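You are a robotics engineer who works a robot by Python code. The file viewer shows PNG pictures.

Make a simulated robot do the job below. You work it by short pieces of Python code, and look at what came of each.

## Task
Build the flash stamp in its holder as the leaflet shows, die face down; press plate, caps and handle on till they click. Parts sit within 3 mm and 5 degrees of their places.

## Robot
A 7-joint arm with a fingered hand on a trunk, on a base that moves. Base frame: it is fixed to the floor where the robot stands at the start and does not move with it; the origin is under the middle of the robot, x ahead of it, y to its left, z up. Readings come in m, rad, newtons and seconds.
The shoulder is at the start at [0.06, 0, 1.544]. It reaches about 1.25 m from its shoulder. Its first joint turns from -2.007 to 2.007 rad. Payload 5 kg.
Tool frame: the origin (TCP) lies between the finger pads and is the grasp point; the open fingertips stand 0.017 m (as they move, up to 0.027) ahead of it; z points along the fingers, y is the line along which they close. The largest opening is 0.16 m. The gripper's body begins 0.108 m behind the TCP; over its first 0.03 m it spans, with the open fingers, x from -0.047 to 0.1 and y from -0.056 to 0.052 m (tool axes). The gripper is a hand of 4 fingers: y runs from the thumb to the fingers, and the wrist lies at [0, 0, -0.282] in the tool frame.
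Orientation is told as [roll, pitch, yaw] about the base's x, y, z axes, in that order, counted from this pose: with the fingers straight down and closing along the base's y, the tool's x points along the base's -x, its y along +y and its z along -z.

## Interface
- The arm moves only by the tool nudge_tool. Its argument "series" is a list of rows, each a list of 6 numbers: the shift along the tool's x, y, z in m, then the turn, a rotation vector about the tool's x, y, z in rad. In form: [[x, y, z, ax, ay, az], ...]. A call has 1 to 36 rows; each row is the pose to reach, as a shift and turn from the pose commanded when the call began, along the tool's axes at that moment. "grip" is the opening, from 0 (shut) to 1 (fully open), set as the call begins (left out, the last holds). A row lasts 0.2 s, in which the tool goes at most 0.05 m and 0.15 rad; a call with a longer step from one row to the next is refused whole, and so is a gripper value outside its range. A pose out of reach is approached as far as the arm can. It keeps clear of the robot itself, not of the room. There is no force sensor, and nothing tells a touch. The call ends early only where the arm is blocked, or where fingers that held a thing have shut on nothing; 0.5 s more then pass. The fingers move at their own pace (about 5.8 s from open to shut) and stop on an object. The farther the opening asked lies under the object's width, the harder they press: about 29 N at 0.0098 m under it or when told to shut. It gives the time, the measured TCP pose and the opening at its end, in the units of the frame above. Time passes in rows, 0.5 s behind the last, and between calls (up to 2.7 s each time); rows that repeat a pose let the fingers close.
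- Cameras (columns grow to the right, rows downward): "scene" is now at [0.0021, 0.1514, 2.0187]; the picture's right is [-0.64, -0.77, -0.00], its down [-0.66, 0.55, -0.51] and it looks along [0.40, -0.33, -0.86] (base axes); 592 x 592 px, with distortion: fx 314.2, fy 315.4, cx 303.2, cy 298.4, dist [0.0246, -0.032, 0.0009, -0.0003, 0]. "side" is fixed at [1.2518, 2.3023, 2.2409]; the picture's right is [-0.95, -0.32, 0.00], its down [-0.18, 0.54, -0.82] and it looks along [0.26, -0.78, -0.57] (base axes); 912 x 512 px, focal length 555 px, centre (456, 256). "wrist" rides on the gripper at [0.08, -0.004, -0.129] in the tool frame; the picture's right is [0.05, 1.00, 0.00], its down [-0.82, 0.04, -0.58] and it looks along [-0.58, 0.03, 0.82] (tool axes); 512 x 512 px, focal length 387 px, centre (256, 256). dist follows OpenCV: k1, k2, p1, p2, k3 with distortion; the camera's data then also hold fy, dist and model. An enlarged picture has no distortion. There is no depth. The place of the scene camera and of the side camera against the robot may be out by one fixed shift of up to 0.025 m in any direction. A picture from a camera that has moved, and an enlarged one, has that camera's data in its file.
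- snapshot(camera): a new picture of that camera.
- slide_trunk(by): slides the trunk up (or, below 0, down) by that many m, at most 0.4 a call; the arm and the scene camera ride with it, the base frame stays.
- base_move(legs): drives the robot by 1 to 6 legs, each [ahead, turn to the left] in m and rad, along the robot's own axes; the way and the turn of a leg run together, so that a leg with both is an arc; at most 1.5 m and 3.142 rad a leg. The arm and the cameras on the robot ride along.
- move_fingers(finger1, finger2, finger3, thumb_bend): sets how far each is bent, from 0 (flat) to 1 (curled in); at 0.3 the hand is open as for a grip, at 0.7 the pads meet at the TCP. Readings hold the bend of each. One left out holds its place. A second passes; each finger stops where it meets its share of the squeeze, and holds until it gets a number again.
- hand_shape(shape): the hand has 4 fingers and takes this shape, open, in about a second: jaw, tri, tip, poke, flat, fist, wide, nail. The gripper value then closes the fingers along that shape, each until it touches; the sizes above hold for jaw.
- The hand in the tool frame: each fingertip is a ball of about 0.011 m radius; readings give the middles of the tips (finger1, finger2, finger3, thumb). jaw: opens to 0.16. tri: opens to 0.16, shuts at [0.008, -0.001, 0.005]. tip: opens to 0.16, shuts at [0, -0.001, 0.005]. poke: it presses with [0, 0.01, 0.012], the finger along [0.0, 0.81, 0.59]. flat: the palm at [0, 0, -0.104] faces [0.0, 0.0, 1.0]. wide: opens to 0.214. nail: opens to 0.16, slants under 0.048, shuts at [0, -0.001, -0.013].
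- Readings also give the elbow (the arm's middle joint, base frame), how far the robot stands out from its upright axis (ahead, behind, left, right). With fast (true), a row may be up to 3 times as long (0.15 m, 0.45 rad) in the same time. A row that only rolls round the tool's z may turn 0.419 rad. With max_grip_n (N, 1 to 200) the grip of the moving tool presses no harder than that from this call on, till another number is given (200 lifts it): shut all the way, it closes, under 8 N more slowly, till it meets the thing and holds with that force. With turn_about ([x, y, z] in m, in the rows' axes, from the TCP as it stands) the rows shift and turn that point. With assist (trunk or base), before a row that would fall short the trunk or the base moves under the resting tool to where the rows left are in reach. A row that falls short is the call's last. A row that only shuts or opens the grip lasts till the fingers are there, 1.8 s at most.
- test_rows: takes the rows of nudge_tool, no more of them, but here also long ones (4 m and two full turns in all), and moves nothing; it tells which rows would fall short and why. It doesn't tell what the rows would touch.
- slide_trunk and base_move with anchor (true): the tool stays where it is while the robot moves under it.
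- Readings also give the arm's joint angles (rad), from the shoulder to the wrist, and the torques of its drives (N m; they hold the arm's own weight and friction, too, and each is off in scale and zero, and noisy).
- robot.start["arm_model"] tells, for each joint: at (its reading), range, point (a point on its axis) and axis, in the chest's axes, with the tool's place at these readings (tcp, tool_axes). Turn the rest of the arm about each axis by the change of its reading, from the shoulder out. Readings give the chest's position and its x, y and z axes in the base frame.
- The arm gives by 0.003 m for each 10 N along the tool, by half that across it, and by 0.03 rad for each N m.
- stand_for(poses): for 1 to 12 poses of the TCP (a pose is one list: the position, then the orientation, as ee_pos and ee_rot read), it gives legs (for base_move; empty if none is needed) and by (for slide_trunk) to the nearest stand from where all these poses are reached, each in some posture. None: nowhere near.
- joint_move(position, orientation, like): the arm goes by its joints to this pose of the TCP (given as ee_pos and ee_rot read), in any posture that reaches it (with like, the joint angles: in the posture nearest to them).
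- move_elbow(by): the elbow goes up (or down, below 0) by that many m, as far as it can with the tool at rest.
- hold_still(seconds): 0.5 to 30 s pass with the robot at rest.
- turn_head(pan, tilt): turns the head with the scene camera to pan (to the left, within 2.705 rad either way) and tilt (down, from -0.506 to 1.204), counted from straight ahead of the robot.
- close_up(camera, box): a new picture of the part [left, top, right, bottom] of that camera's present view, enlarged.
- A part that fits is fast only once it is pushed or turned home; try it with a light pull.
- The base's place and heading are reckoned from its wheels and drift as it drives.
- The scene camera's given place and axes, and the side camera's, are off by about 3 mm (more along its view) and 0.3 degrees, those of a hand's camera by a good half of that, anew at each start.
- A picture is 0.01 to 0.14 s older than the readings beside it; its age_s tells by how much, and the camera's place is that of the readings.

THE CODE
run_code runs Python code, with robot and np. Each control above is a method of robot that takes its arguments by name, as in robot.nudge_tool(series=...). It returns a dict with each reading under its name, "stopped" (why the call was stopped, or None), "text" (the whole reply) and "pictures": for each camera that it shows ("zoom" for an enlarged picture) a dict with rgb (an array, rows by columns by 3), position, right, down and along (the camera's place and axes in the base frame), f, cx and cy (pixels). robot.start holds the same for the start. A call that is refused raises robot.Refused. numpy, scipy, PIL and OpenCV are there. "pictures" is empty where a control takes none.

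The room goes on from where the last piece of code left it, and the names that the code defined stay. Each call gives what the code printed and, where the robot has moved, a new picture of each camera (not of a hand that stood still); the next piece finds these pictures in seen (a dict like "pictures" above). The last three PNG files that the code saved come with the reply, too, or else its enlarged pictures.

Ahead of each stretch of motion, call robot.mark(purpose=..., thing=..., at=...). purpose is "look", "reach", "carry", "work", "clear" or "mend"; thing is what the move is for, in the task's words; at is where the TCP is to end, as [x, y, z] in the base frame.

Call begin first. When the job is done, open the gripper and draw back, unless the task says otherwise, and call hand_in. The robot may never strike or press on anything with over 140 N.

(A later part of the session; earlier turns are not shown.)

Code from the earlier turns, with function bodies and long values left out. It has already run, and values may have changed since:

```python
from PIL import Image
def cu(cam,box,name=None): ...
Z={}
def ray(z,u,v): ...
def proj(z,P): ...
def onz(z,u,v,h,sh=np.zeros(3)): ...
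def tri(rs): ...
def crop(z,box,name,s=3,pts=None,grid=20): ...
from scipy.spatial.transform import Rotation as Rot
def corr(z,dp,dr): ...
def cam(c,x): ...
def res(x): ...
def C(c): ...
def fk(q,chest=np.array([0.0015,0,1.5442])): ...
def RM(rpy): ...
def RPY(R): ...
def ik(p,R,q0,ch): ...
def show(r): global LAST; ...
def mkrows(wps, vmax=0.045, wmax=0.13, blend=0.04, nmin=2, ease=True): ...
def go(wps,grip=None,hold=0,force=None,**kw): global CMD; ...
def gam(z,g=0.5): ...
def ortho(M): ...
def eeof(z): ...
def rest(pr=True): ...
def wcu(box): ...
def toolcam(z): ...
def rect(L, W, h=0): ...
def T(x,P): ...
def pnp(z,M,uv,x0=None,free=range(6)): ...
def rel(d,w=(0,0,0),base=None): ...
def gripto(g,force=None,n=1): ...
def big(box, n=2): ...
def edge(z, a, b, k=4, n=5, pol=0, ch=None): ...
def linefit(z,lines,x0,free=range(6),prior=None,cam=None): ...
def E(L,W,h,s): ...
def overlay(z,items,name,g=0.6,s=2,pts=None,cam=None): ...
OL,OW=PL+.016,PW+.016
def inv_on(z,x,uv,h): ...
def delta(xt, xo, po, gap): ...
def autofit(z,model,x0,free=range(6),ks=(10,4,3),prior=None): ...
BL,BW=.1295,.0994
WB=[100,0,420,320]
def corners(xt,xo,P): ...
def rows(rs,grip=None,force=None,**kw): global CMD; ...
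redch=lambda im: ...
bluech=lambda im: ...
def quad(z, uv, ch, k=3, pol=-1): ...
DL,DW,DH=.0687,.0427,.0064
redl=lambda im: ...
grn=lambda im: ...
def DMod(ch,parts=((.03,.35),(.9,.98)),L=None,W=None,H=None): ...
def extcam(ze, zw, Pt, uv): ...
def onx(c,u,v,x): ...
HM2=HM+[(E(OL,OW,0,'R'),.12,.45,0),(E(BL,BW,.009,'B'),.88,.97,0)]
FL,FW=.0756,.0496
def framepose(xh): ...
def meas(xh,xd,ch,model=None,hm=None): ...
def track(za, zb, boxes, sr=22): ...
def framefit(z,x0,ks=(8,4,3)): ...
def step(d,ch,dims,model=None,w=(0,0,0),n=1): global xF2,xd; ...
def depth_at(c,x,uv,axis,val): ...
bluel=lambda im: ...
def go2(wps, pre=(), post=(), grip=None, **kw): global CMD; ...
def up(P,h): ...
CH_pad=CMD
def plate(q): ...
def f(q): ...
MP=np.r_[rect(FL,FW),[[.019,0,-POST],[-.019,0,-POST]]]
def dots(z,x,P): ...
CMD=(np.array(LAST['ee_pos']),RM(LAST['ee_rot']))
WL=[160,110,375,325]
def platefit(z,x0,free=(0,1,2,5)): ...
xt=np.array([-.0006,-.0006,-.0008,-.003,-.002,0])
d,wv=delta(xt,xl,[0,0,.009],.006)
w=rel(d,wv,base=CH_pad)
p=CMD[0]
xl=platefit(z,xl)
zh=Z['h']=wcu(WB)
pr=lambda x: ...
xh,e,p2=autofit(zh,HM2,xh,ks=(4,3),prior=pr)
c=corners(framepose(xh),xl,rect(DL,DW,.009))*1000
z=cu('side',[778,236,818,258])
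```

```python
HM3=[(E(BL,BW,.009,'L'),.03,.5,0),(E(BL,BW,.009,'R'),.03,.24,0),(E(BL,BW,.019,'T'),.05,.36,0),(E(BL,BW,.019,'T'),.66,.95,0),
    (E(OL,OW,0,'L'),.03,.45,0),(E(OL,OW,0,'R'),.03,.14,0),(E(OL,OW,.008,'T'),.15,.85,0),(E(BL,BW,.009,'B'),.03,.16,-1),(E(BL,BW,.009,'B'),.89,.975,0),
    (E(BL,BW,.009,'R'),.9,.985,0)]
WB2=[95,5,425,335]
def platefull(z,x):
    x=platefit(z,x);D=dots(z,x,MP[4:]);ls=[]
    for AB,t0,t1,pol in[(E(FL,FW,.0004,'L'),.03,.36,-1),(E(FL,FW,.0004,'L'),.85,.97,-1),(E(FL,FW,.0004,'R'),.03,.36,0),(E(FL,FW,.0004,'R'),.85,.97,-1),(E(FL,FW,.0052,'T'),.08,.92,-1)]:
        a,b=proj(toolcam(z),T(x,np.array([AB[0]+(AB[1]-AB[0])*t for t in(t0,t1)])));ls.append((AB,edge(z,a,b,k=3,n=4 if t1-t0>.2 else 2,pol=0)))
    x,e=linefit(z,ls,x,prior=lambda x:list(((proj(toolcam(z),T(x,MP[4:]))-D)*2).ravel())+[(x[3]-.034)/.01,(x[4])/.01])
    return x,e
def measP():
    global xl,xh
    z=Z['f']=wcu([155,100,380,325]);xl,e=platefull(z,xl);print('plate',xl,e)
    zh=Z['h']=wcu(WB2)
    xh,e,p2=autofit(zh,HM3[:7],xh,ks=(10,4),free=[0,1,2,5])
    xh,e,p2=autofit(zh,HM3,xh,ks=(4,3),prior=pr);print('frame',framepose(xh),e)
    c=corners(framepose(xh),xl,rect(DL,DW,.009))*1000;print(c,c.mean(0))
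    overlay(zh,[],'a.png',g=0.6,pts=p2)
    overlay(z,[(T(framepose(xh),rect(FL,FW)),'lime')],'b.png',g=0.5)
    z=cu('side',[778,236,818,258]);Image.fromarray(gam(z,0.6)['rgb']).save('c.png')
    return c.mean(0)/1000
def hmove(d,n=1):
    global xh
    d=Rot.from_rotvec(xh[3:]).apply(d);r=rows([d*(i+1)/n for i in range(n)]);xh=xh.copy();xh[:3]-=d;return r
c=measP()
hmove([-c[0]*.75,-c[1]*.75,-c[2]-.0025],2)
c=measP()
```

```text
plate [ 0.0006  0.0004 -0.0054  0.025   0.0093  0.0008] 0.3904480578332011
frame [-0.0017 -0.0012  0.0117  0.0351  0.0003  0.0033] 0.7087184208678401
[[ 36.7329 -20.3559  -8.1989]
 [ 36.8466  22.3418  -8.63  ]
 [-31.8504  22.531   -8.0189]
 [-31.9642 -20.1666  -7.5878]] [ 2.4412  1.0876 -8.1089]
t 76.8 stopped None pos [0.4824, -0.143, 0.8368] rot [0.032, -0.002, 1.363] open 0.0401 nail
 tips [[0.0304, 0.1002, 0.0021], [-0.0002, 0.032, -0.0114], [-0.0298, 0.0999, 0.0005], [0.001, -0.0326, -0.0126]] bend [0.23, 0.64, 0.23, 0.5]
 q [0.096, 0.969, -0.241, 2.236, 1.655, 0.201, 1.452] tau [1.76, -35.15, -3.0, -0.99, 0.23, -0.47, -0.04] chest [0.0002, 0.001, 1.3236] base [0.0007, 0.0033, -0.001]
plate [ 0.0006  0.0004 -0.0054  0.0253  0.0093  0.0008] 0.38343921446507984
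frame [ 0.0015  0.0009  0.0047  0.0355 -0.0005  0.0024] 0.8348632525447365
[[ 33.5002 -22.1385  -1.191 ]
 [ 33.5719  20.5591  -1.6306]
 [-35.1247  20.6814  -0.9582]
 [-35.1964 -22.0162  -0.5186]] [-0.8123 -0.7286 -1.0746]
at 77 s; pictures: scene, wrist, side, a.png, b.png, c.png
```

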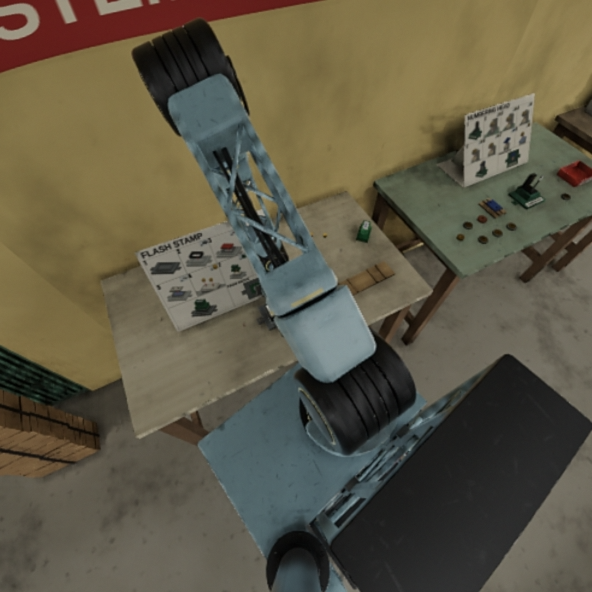

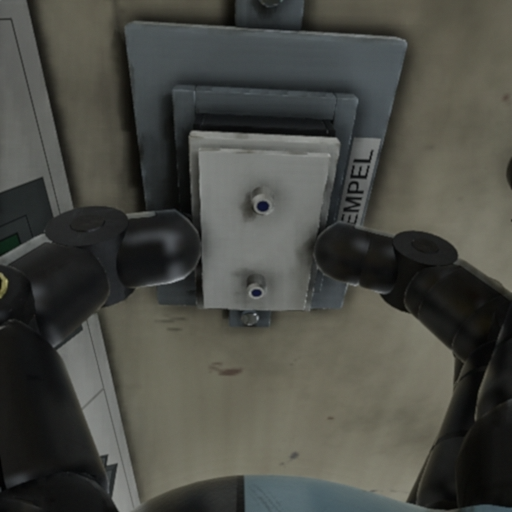

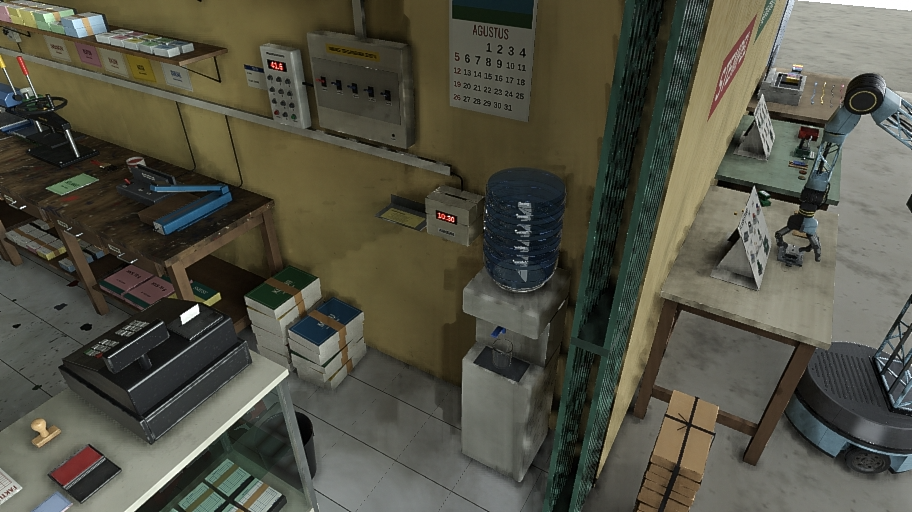

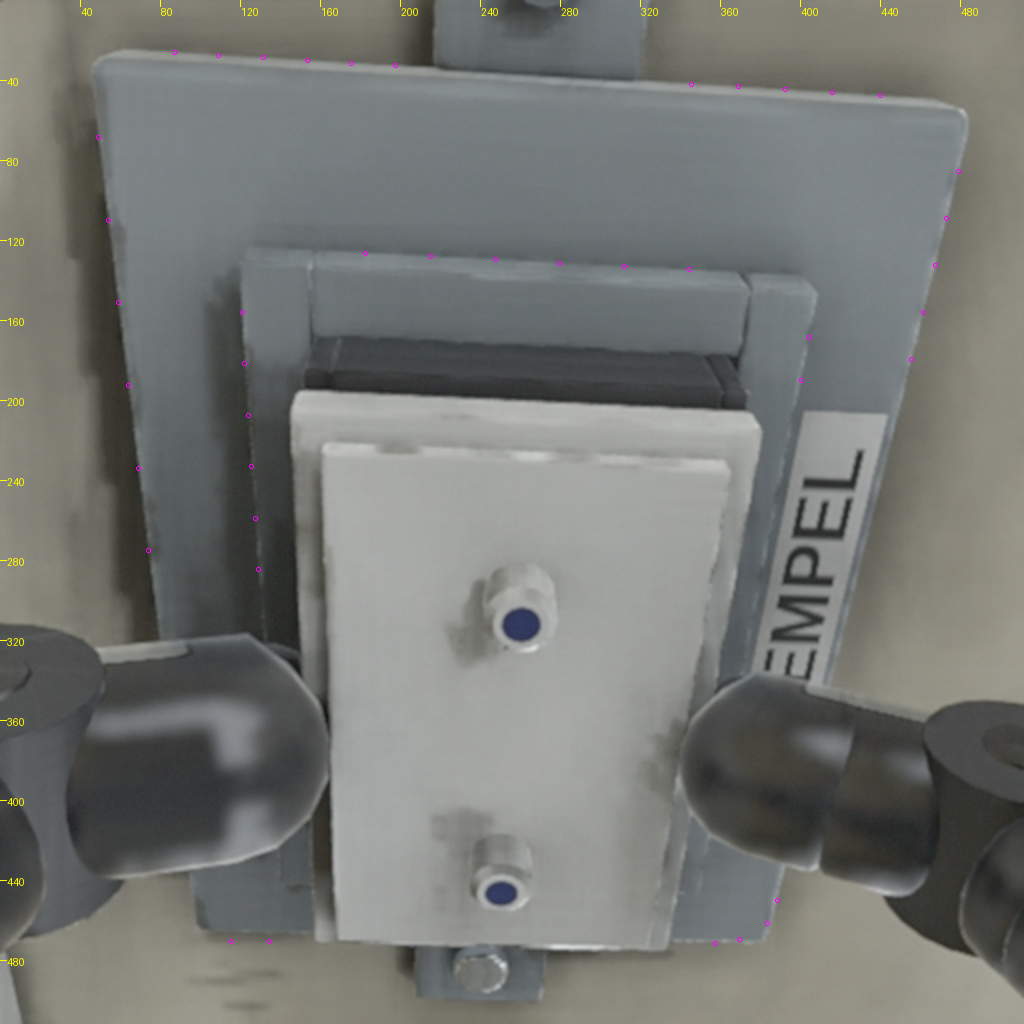

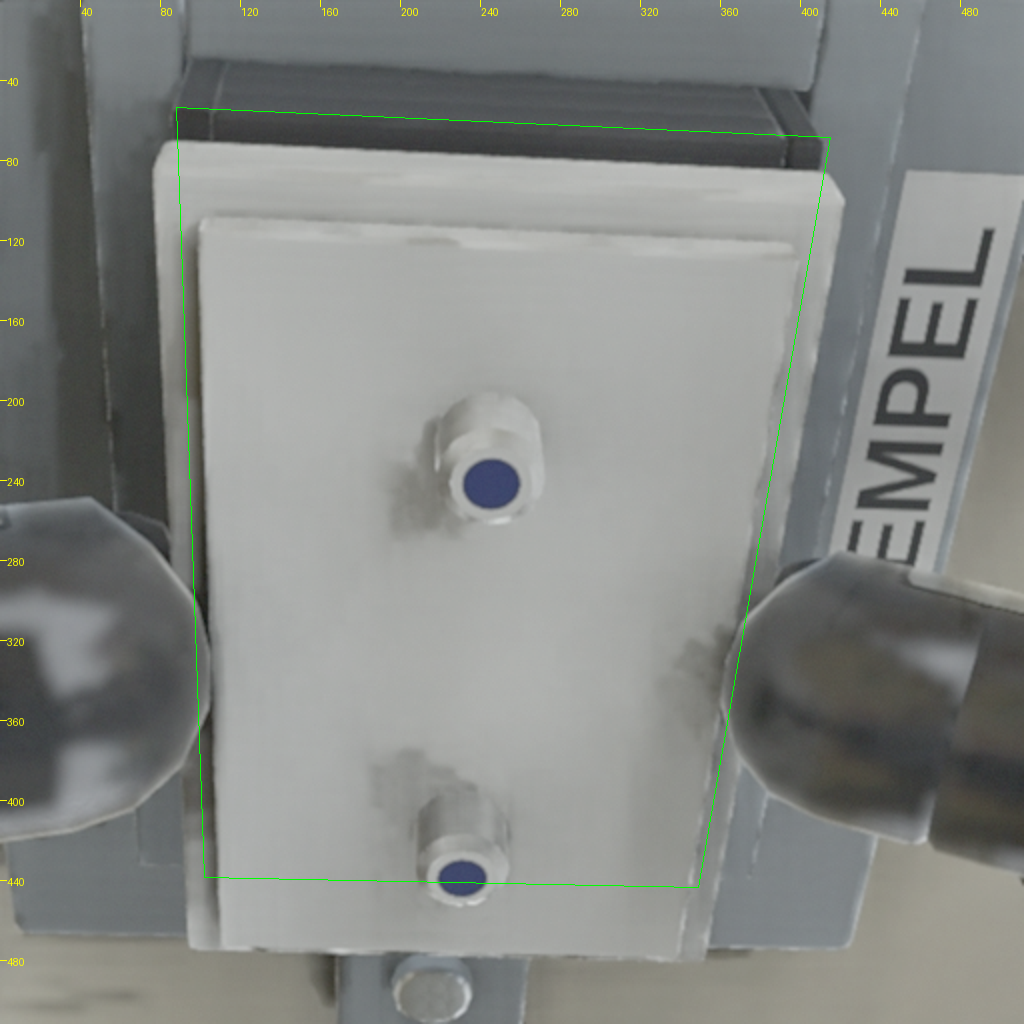

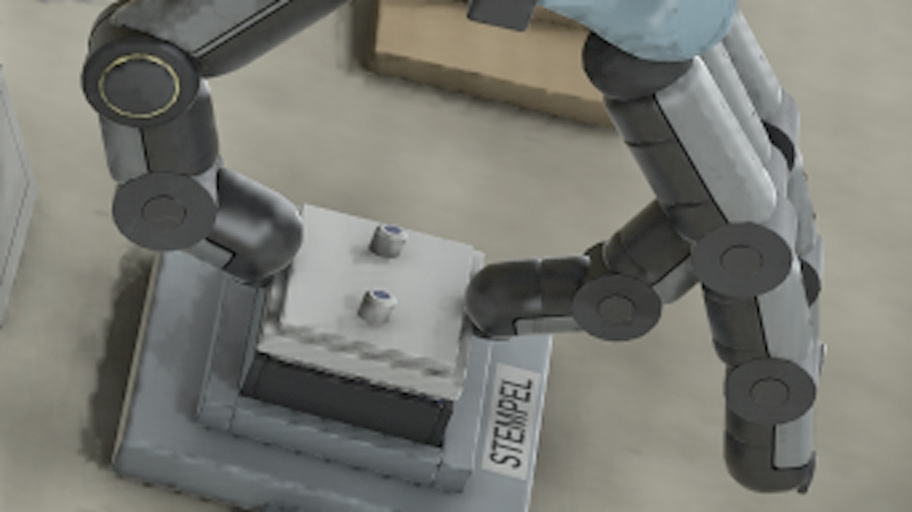

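```python
FO=np.array([.0004,-.0004,-.0112])
hmove([.0006,.0002,.0008],1)
c=measP()
```

```text
t 77.4 stopped None pos [0.4807, -0.1434, 0.8375] rot [0.032, -0.002, 1.363] open 0.0401 nail
 tips [[0.0304, 0.1002, 0.0021], [-0.0002, 0.032, -0.0114], [-0.0298, 0.0999, 0.0005], [0.001, -0.0326, -0.0126]] bend [0.23, 0.64, 0.23, 0.5]
 q [0.096, 0.97, -0.244, 2.239, 1.672, 0.204, 1.431] tau [2.24, -34.9, -3.0, -1.15, 0.2, -0.48, -0.08] chest [0.0001, 0.0011, 1.3236] base [0.0007, 0.0033, -0.001]
plate [ 0.0006  0.0004 -0.0054  0.0248  0.0091  0.0009] 0.39385050577400815
frame [ 0.0006 -0.0007  0.0048  0.0358  0.0008  0.0034] 0.7912646259910113
[[ 34.3943 -20.6273  -1.2376]
 [ 34.5065  22.0699  -1.7061]
 [-34.1909  22.2567  -1.1364]
 [-34.3031 -20.4406  -0.6679]] [ 0.1017  0.8147 -1.187 ]
at 77 s; pictures: scene, wrist, side, a.png, b.png, c.png
```

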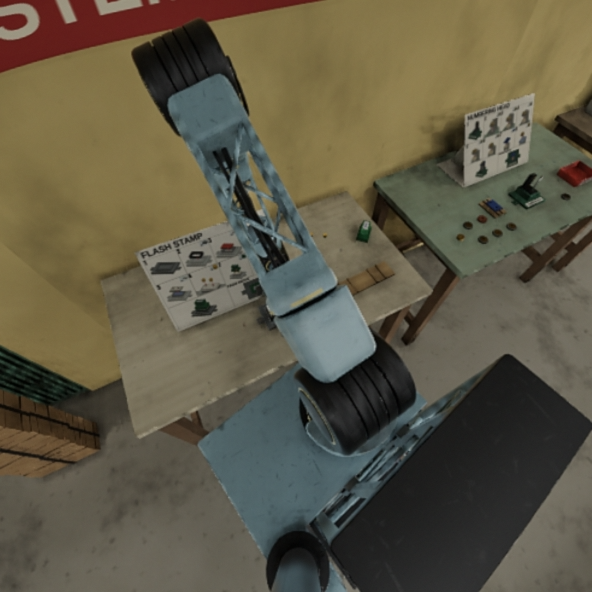

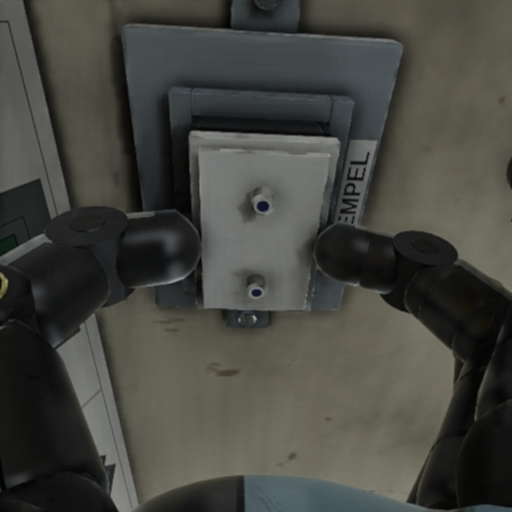

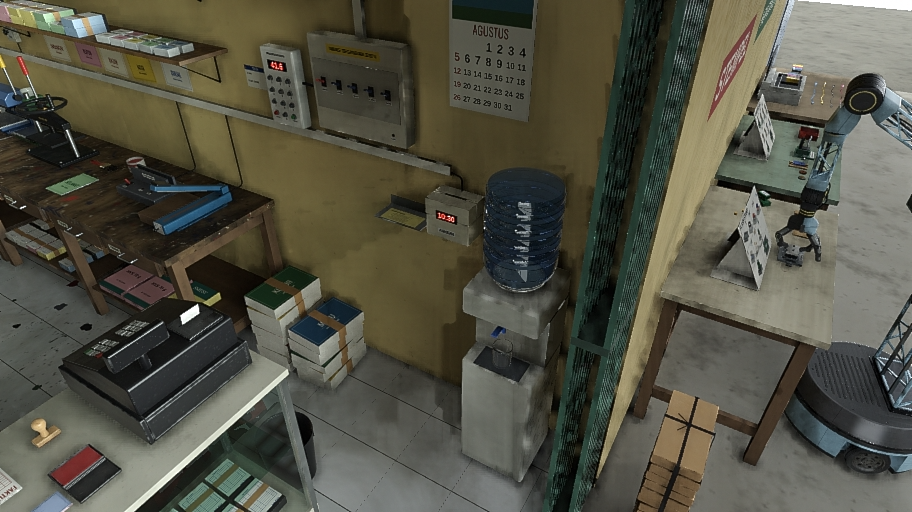

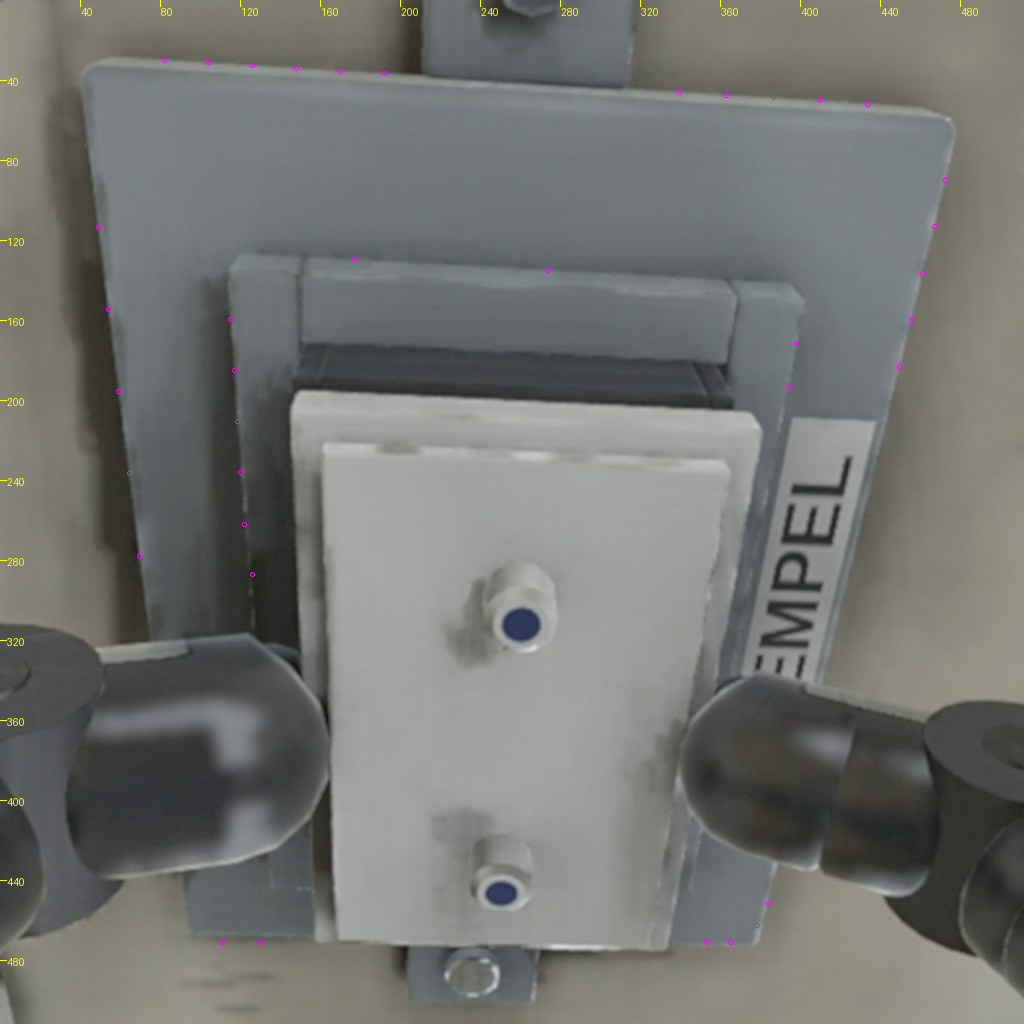

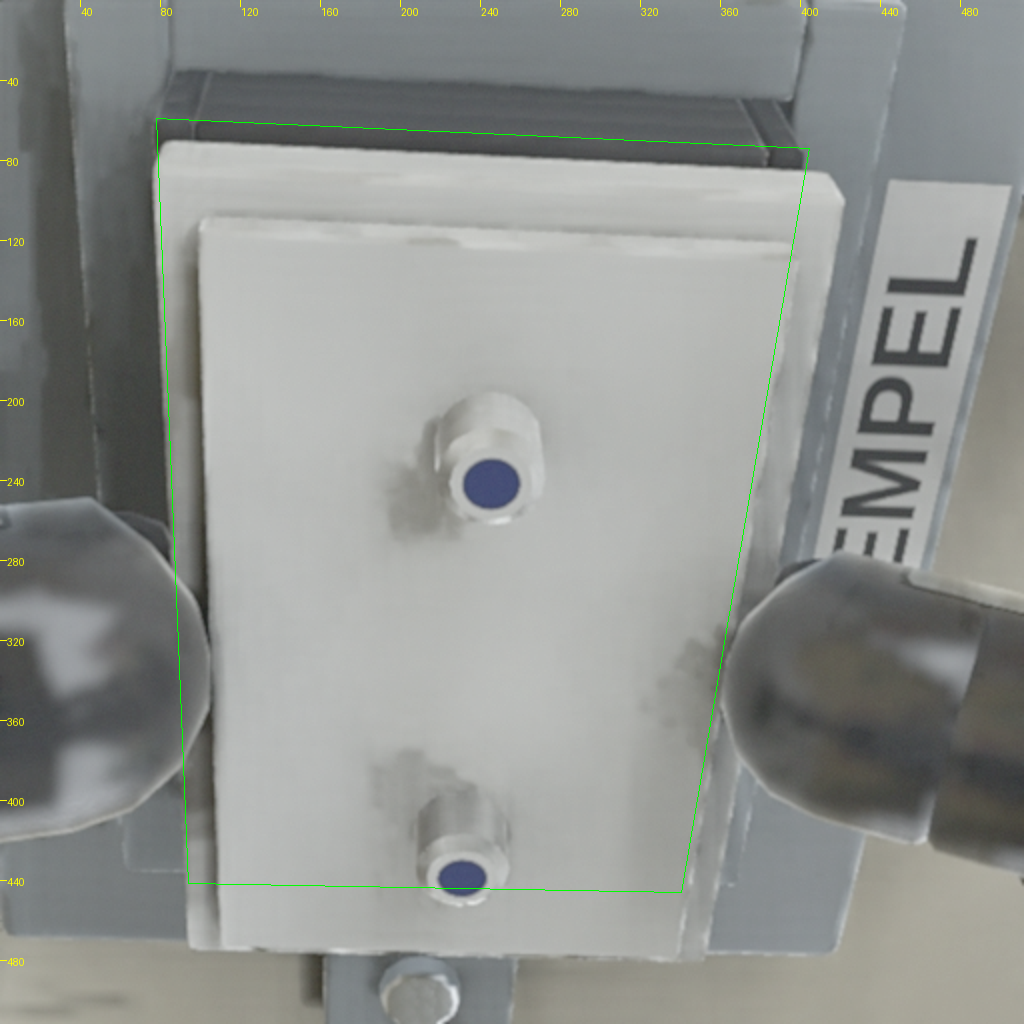

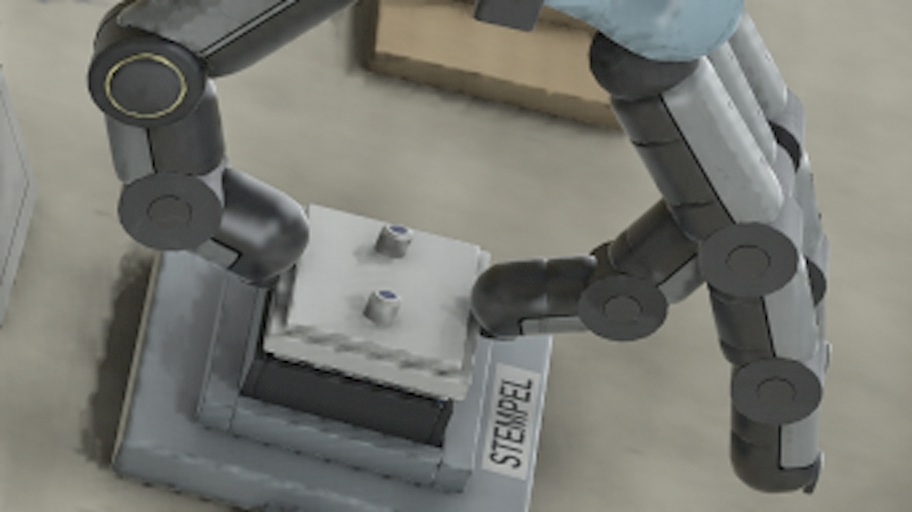

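```python
hmove([.0002,-.0003,.0018],2)
c=measP()
```

```text
t 78.0 stopped None pos [0.4826, -0.1453, 0.8357] rot [0.032, -0.002, 1.363] open 0.0401 nail
 tips [[0.0304, 0.1002, 0.0021], [-0.0002, 0.032, -0.0114], [-0.0298, 0.0999, 0.0005], [0.001, -0.0326, -0.0126]] bend [0.23, 0.64, 0.23, 0.5]
 q [0.096, 0.972, -0.244, 2.234, 1.67, 0.202, 1.435] tau [1.72, -34.52, -3.39, -1.95, 0.11, -0.33, -0.18] chest [0.0, 0.001, 1.3236] base [0.0007, 0.0033, -0.001]
plate [ 0.0006  0.0004 -0.0054  0.0248  0.0091  0.001 ] 0.37108383436651177
frame [0.0001 0.0001 0.0038 0.0324 0.005  0.0043] 0.5450088074124029
[[ 34.8771 -21.4318  -0.1842]
 [ 35.0221  21.2667  -0.5114]
 [-33.677   21.502   -0.2363]
 [-33.822  -21.1965   0.0909]] [ 0.6     0.0351 -0.2103]
at 78 s; pictures: scene, wrist, side, a.png, b.png, c.png
```

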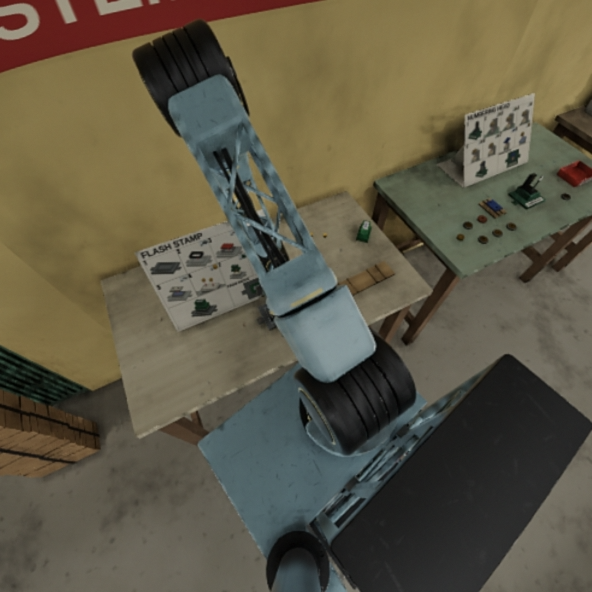

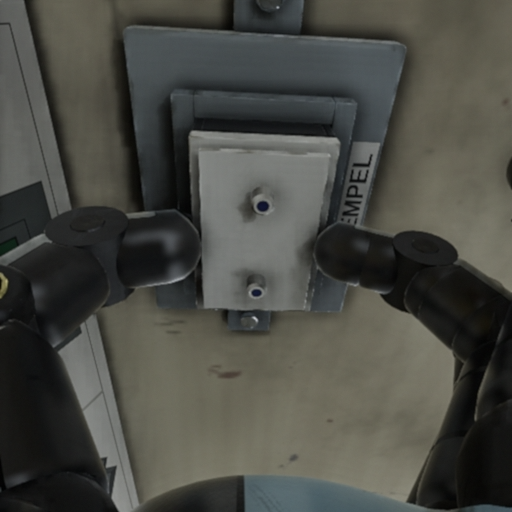

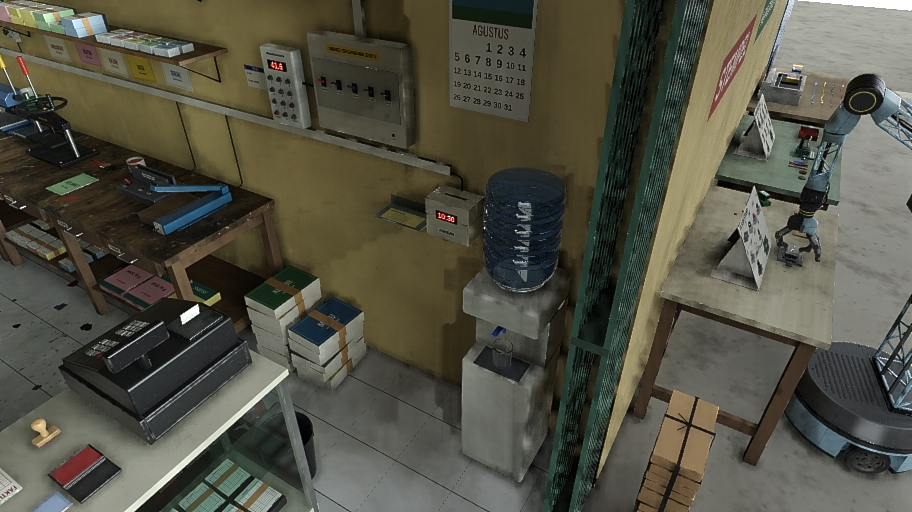

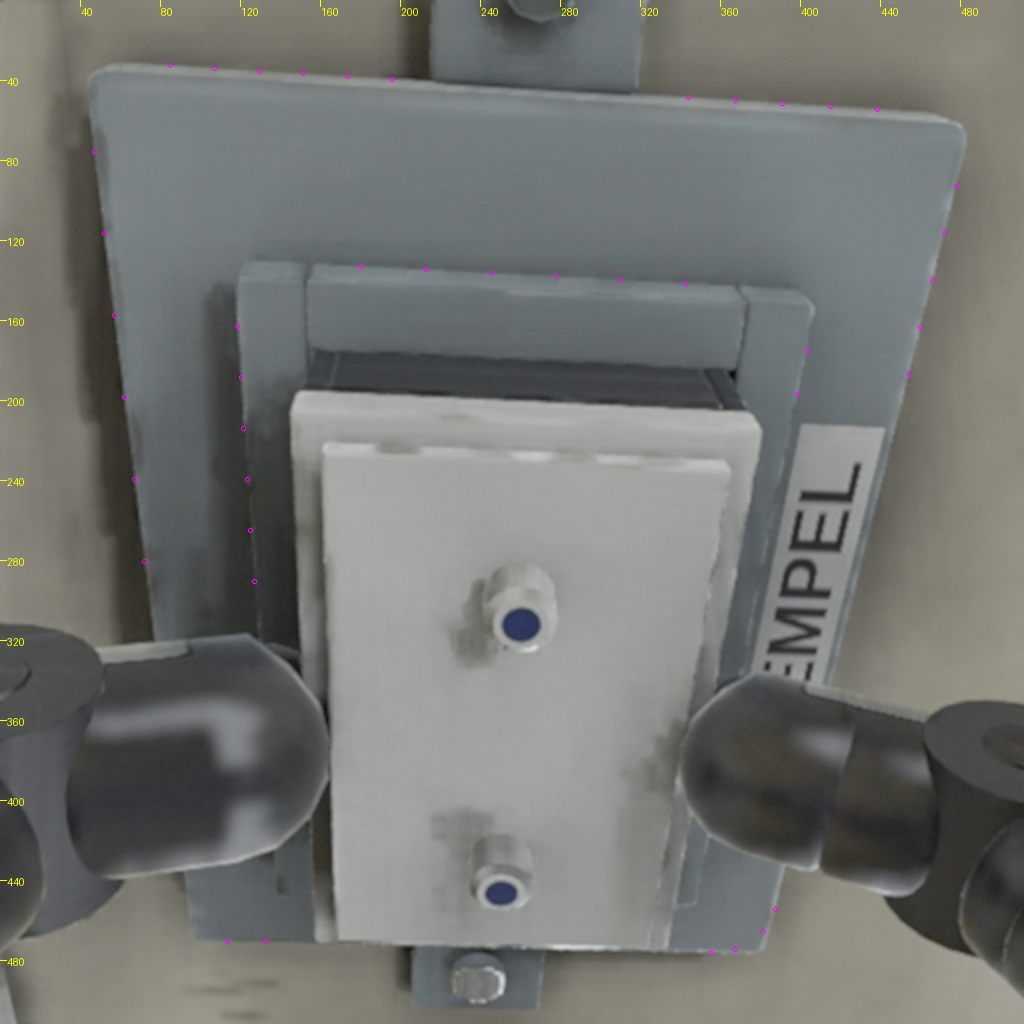

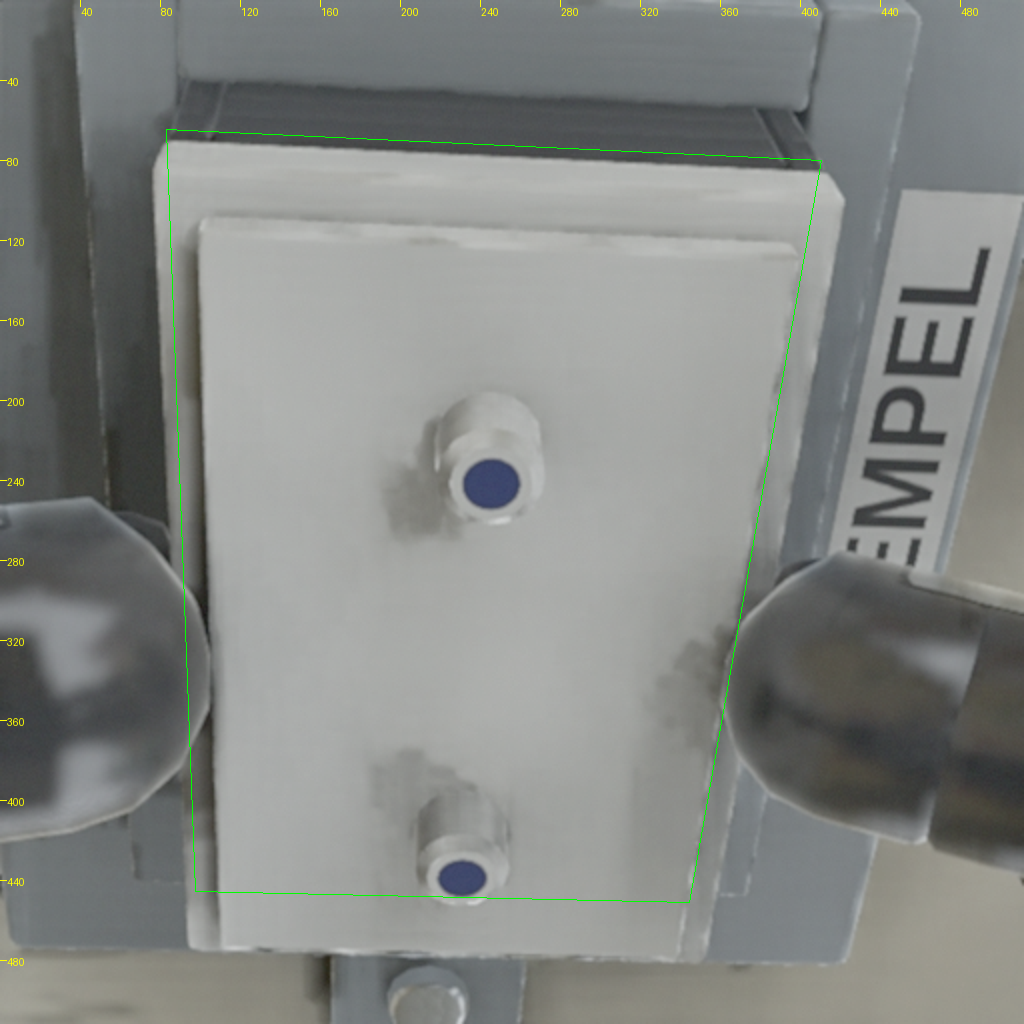

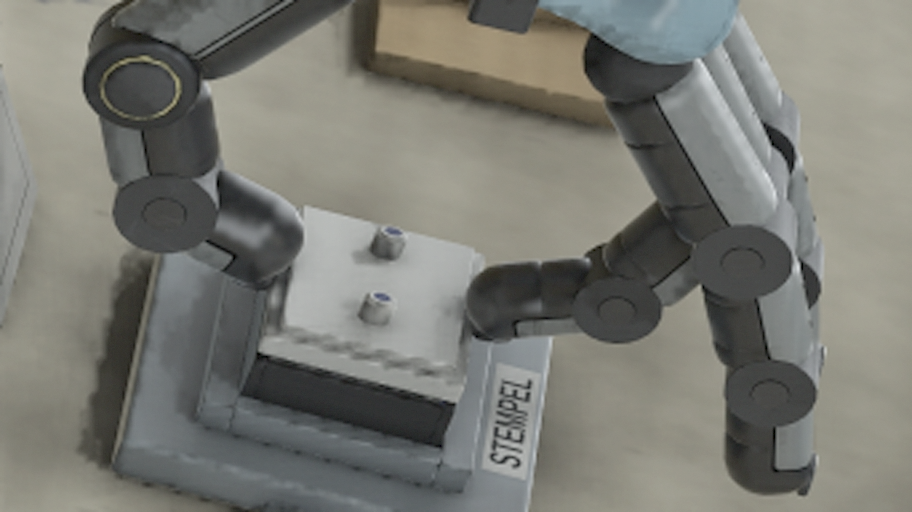

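```python
hmove([-.0001,.0001,.0026],2)
c=measP()
```

```text
t 78.6 stopped None pos [0.483, -0.1443, 0.8354] rot [0.031, -0.001, 1.362] open 0.0406 nail
 tips [[0.0304, 0.1002, 0.0021], [-0.0002, 0.032, -0.0114], [-0.0298, 0.0999, 0.0005], [0.0004, -0.0317, -0.0143]] bend [0.23, 0.63, 0.23, 0.5]
 q [0.096, 0.977, -0.244, 2.231, 1.676, 0.204, 1.429] tau [2.78, -33.67, -3.06, -1.81, 0.23, -0.64, -0.08] chest [-0.0001, 0.0012, 1.3237] base [0.0007, 0.0033, -0.001]
plate [ 0.0006  0.0008 -0.0057  0.0285  0.009   0.0008] 0.3691700569020774
frame [0.     0.0009 0.0018 0.0333 0.0024 0.0031] 0.7783981636485694
[[ 34.9208 -21.7618   1.3123]
 [ 35.0259  20.9376   1.106 ]
 [-33.6724  21.1088   1.5587]
 [-33.7775 -21.5905   1.765 ]] [ 0.6242 -0.3265  1.4355]
at 79 s; pictures: scene, wrist, side, a.png, b.png, c.png
```

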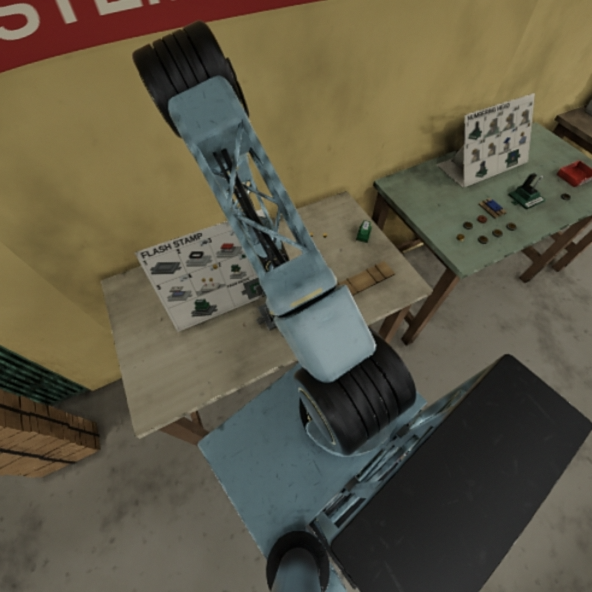

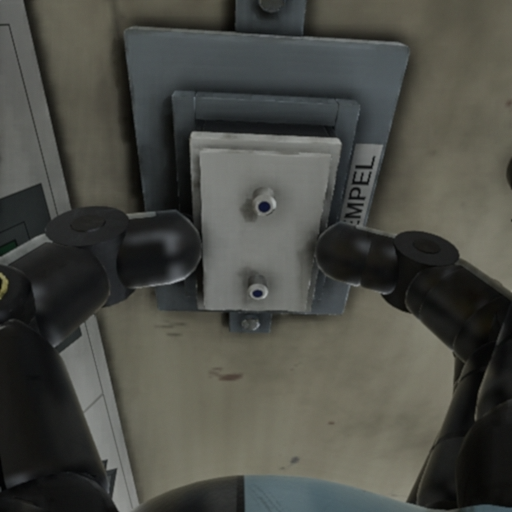

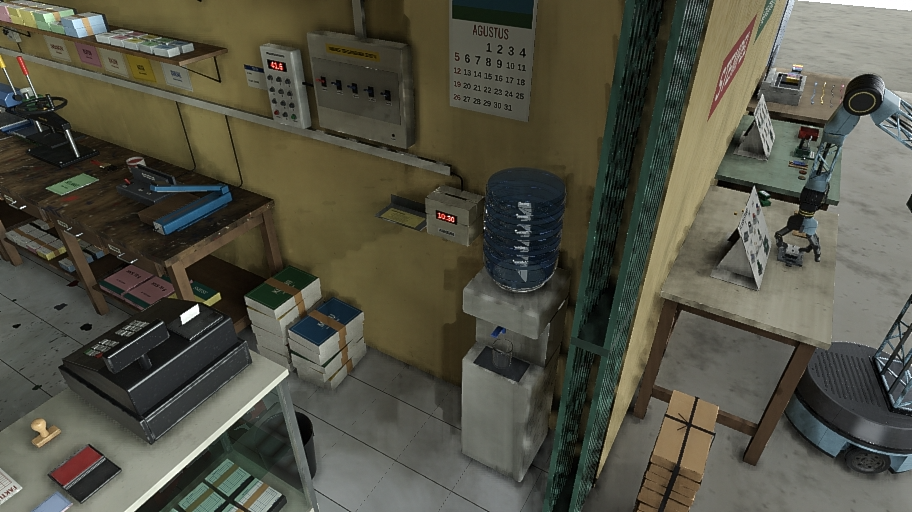

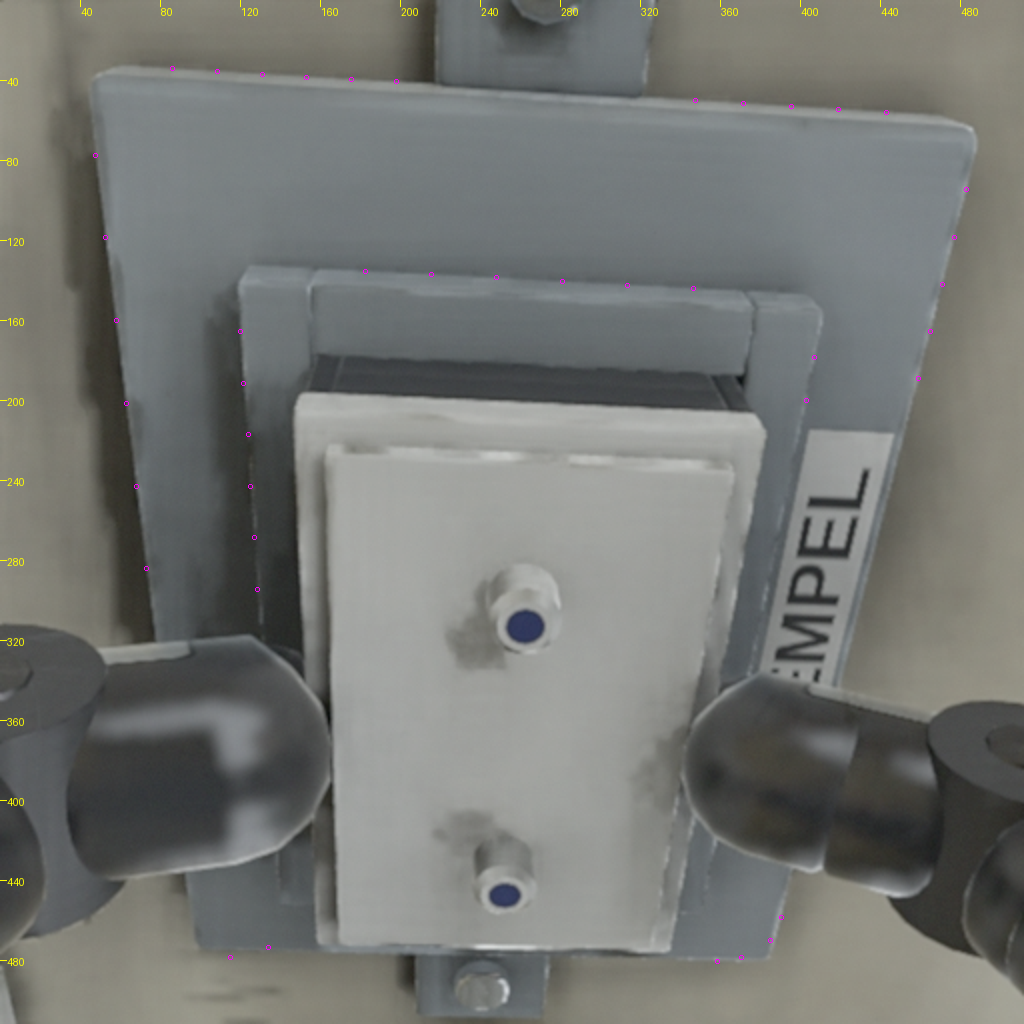

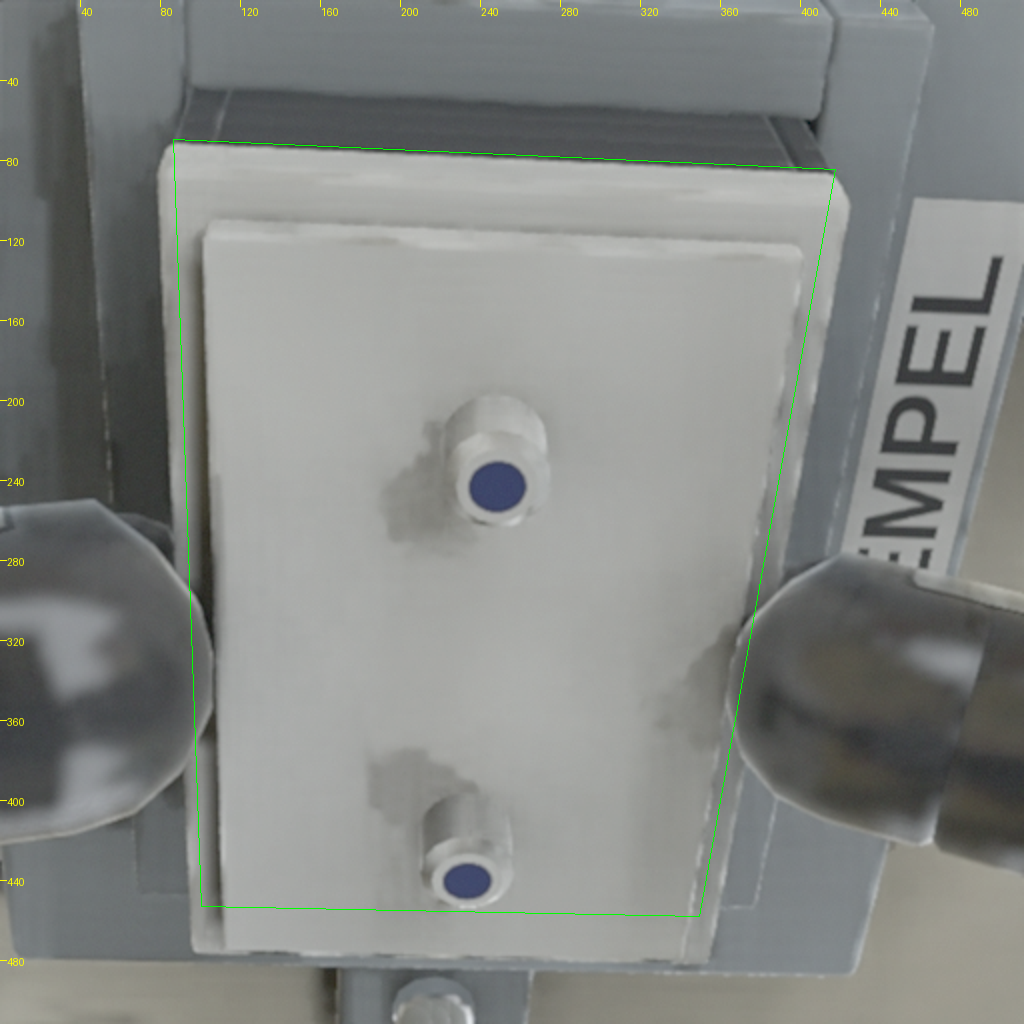

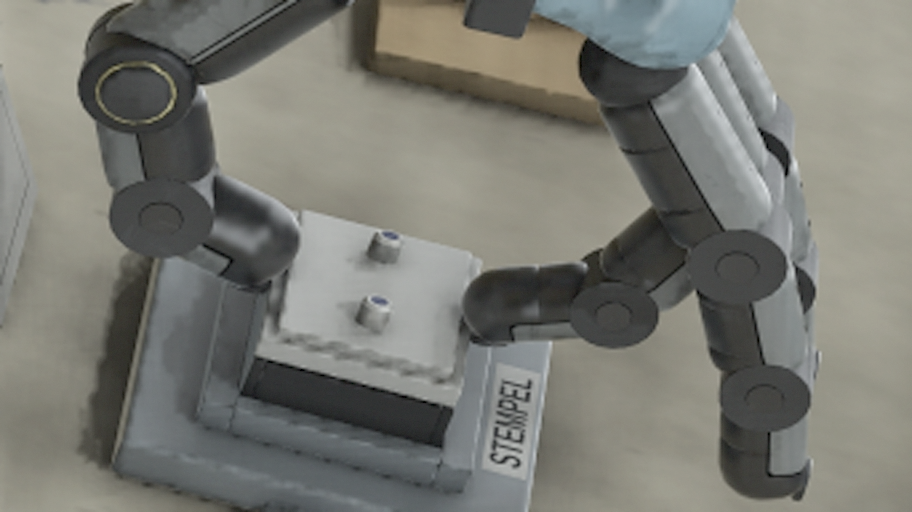

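```python
robot.mark(purpose='clear',thing='plate',at=(CMD[0]+[0,0,.013]).tolist())
CH_plate=CMD
gripto(0.29)
c=measP()
robot.mark(purpose='work',thing='plate',at=(CMD[0]+[0,0,.006]).tolist())
w=(CMD[0]+CMD[1]@[0,.0012,0]+[0,0,.014],CH_pad[1])
go([w],vmax=.01)
gripto(0.085)
z=Z['f']=wcu([155,100,380,325]);xl=platefit(z,np.array([0,-.0005,.009,0,0,0]));print(xl)
overlay(z,[(T(xl,rect(FL,FW)),'red')],'a.png',g=0.6)
```

```text
t 79.9 stopped None pos [0.4826, -0.1445, 0.8333] rot [0.032, 0.0, 1.363] open 0.0481 nail
 tips [[0.0305, 0.1037, -0.0009], [-0.0003, 0.0346, -0.0119], [-0.0298, 0.1052, -0.0004], [-0.0006, -0.0353, -0.0141]] bend [0.19, 0.62, 0.19, 0.47]
 q [0.096, 0.981, -0.243, 2.229, 1.679, 0.204, 1.428] tau [2.77, -34.64, -3.25, -0.54, 0.22, -0.37, -0.2] chest [0.0002, 0.001, 1.3236] base [0.0007, 0.0033, -0.001]
plate [ 0.0014  0.0016 -0.0067  0.029   0.0109  0.0011] 0.5210803413631974
frame [0.0009 0.0016 0.0002 0.0335 0.0025 0.0035] 0.7497545869996577
[[ 34.8926 -21.6314   1.9853]
 [ 35.      21.0681   1.7946]
 [-33.6974  21.2435   2.3666]
 [-33.8048 -21.456    2.5573]] [ 0.5976 -0.1939  2.176 ]
t 81.2 stopped None pos [0.4815, -0.1433, 0.8456] rot [-0.006, 0.0, 1.355] open 0.0478 nail
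 tips [[0.0305, 0.12, -0.0119], [0.0005, 0.0336, -0.012], [-0.0302, 0.1241, -0.0156], [0.0001, -0.0368, -0.0138]] bend [0.03, 0.62, 0.02, 0.46]
 q [0.049, 0.96, -0.295, 2.267, 1.85, 0.25, 1.278] tau [2.25, -33.64, -3.24, -1.16, 0.28, -0.55, 0.02] chest [0.0002, 0.0011, 1.3236] base [0.0007, 0.0033, -0.001]
 rows 4 err [ 0.0002  0.0009 -0.0013] [ 0.0034 -0.0008 -0.0034]
t 83.1 stopped None pos [0.4814, -0.1433, 0.8455] rot [-0.006, 0.0, 1.355] open 0.0138 nail
 tips [[0.0299, 0.1206, -0.0106], [-0.0002, 0.0165, -0.0119], [-0.03, 0.1228, -0.0126], [-0.0001, -0.0203, -0.0145]] bend [0.04, 0.72, 0.03, 0.57]
 q [0.049, 0.96, -0.295, 2.267, 1.85, 0.25, 1.279] tau [2.51, -33.25, -2.88, -0.65, 0.13, -0.4, -0.23] chest [0.0001, 0.001, 1.3236] base [0.0007, 0.0033, -0.001]
[-0.0001  0.0001  0.0074  0.      0.     -0.0055]
at 83 s; pictures: scene, wrist, side, b.png, c.png, a.png
```

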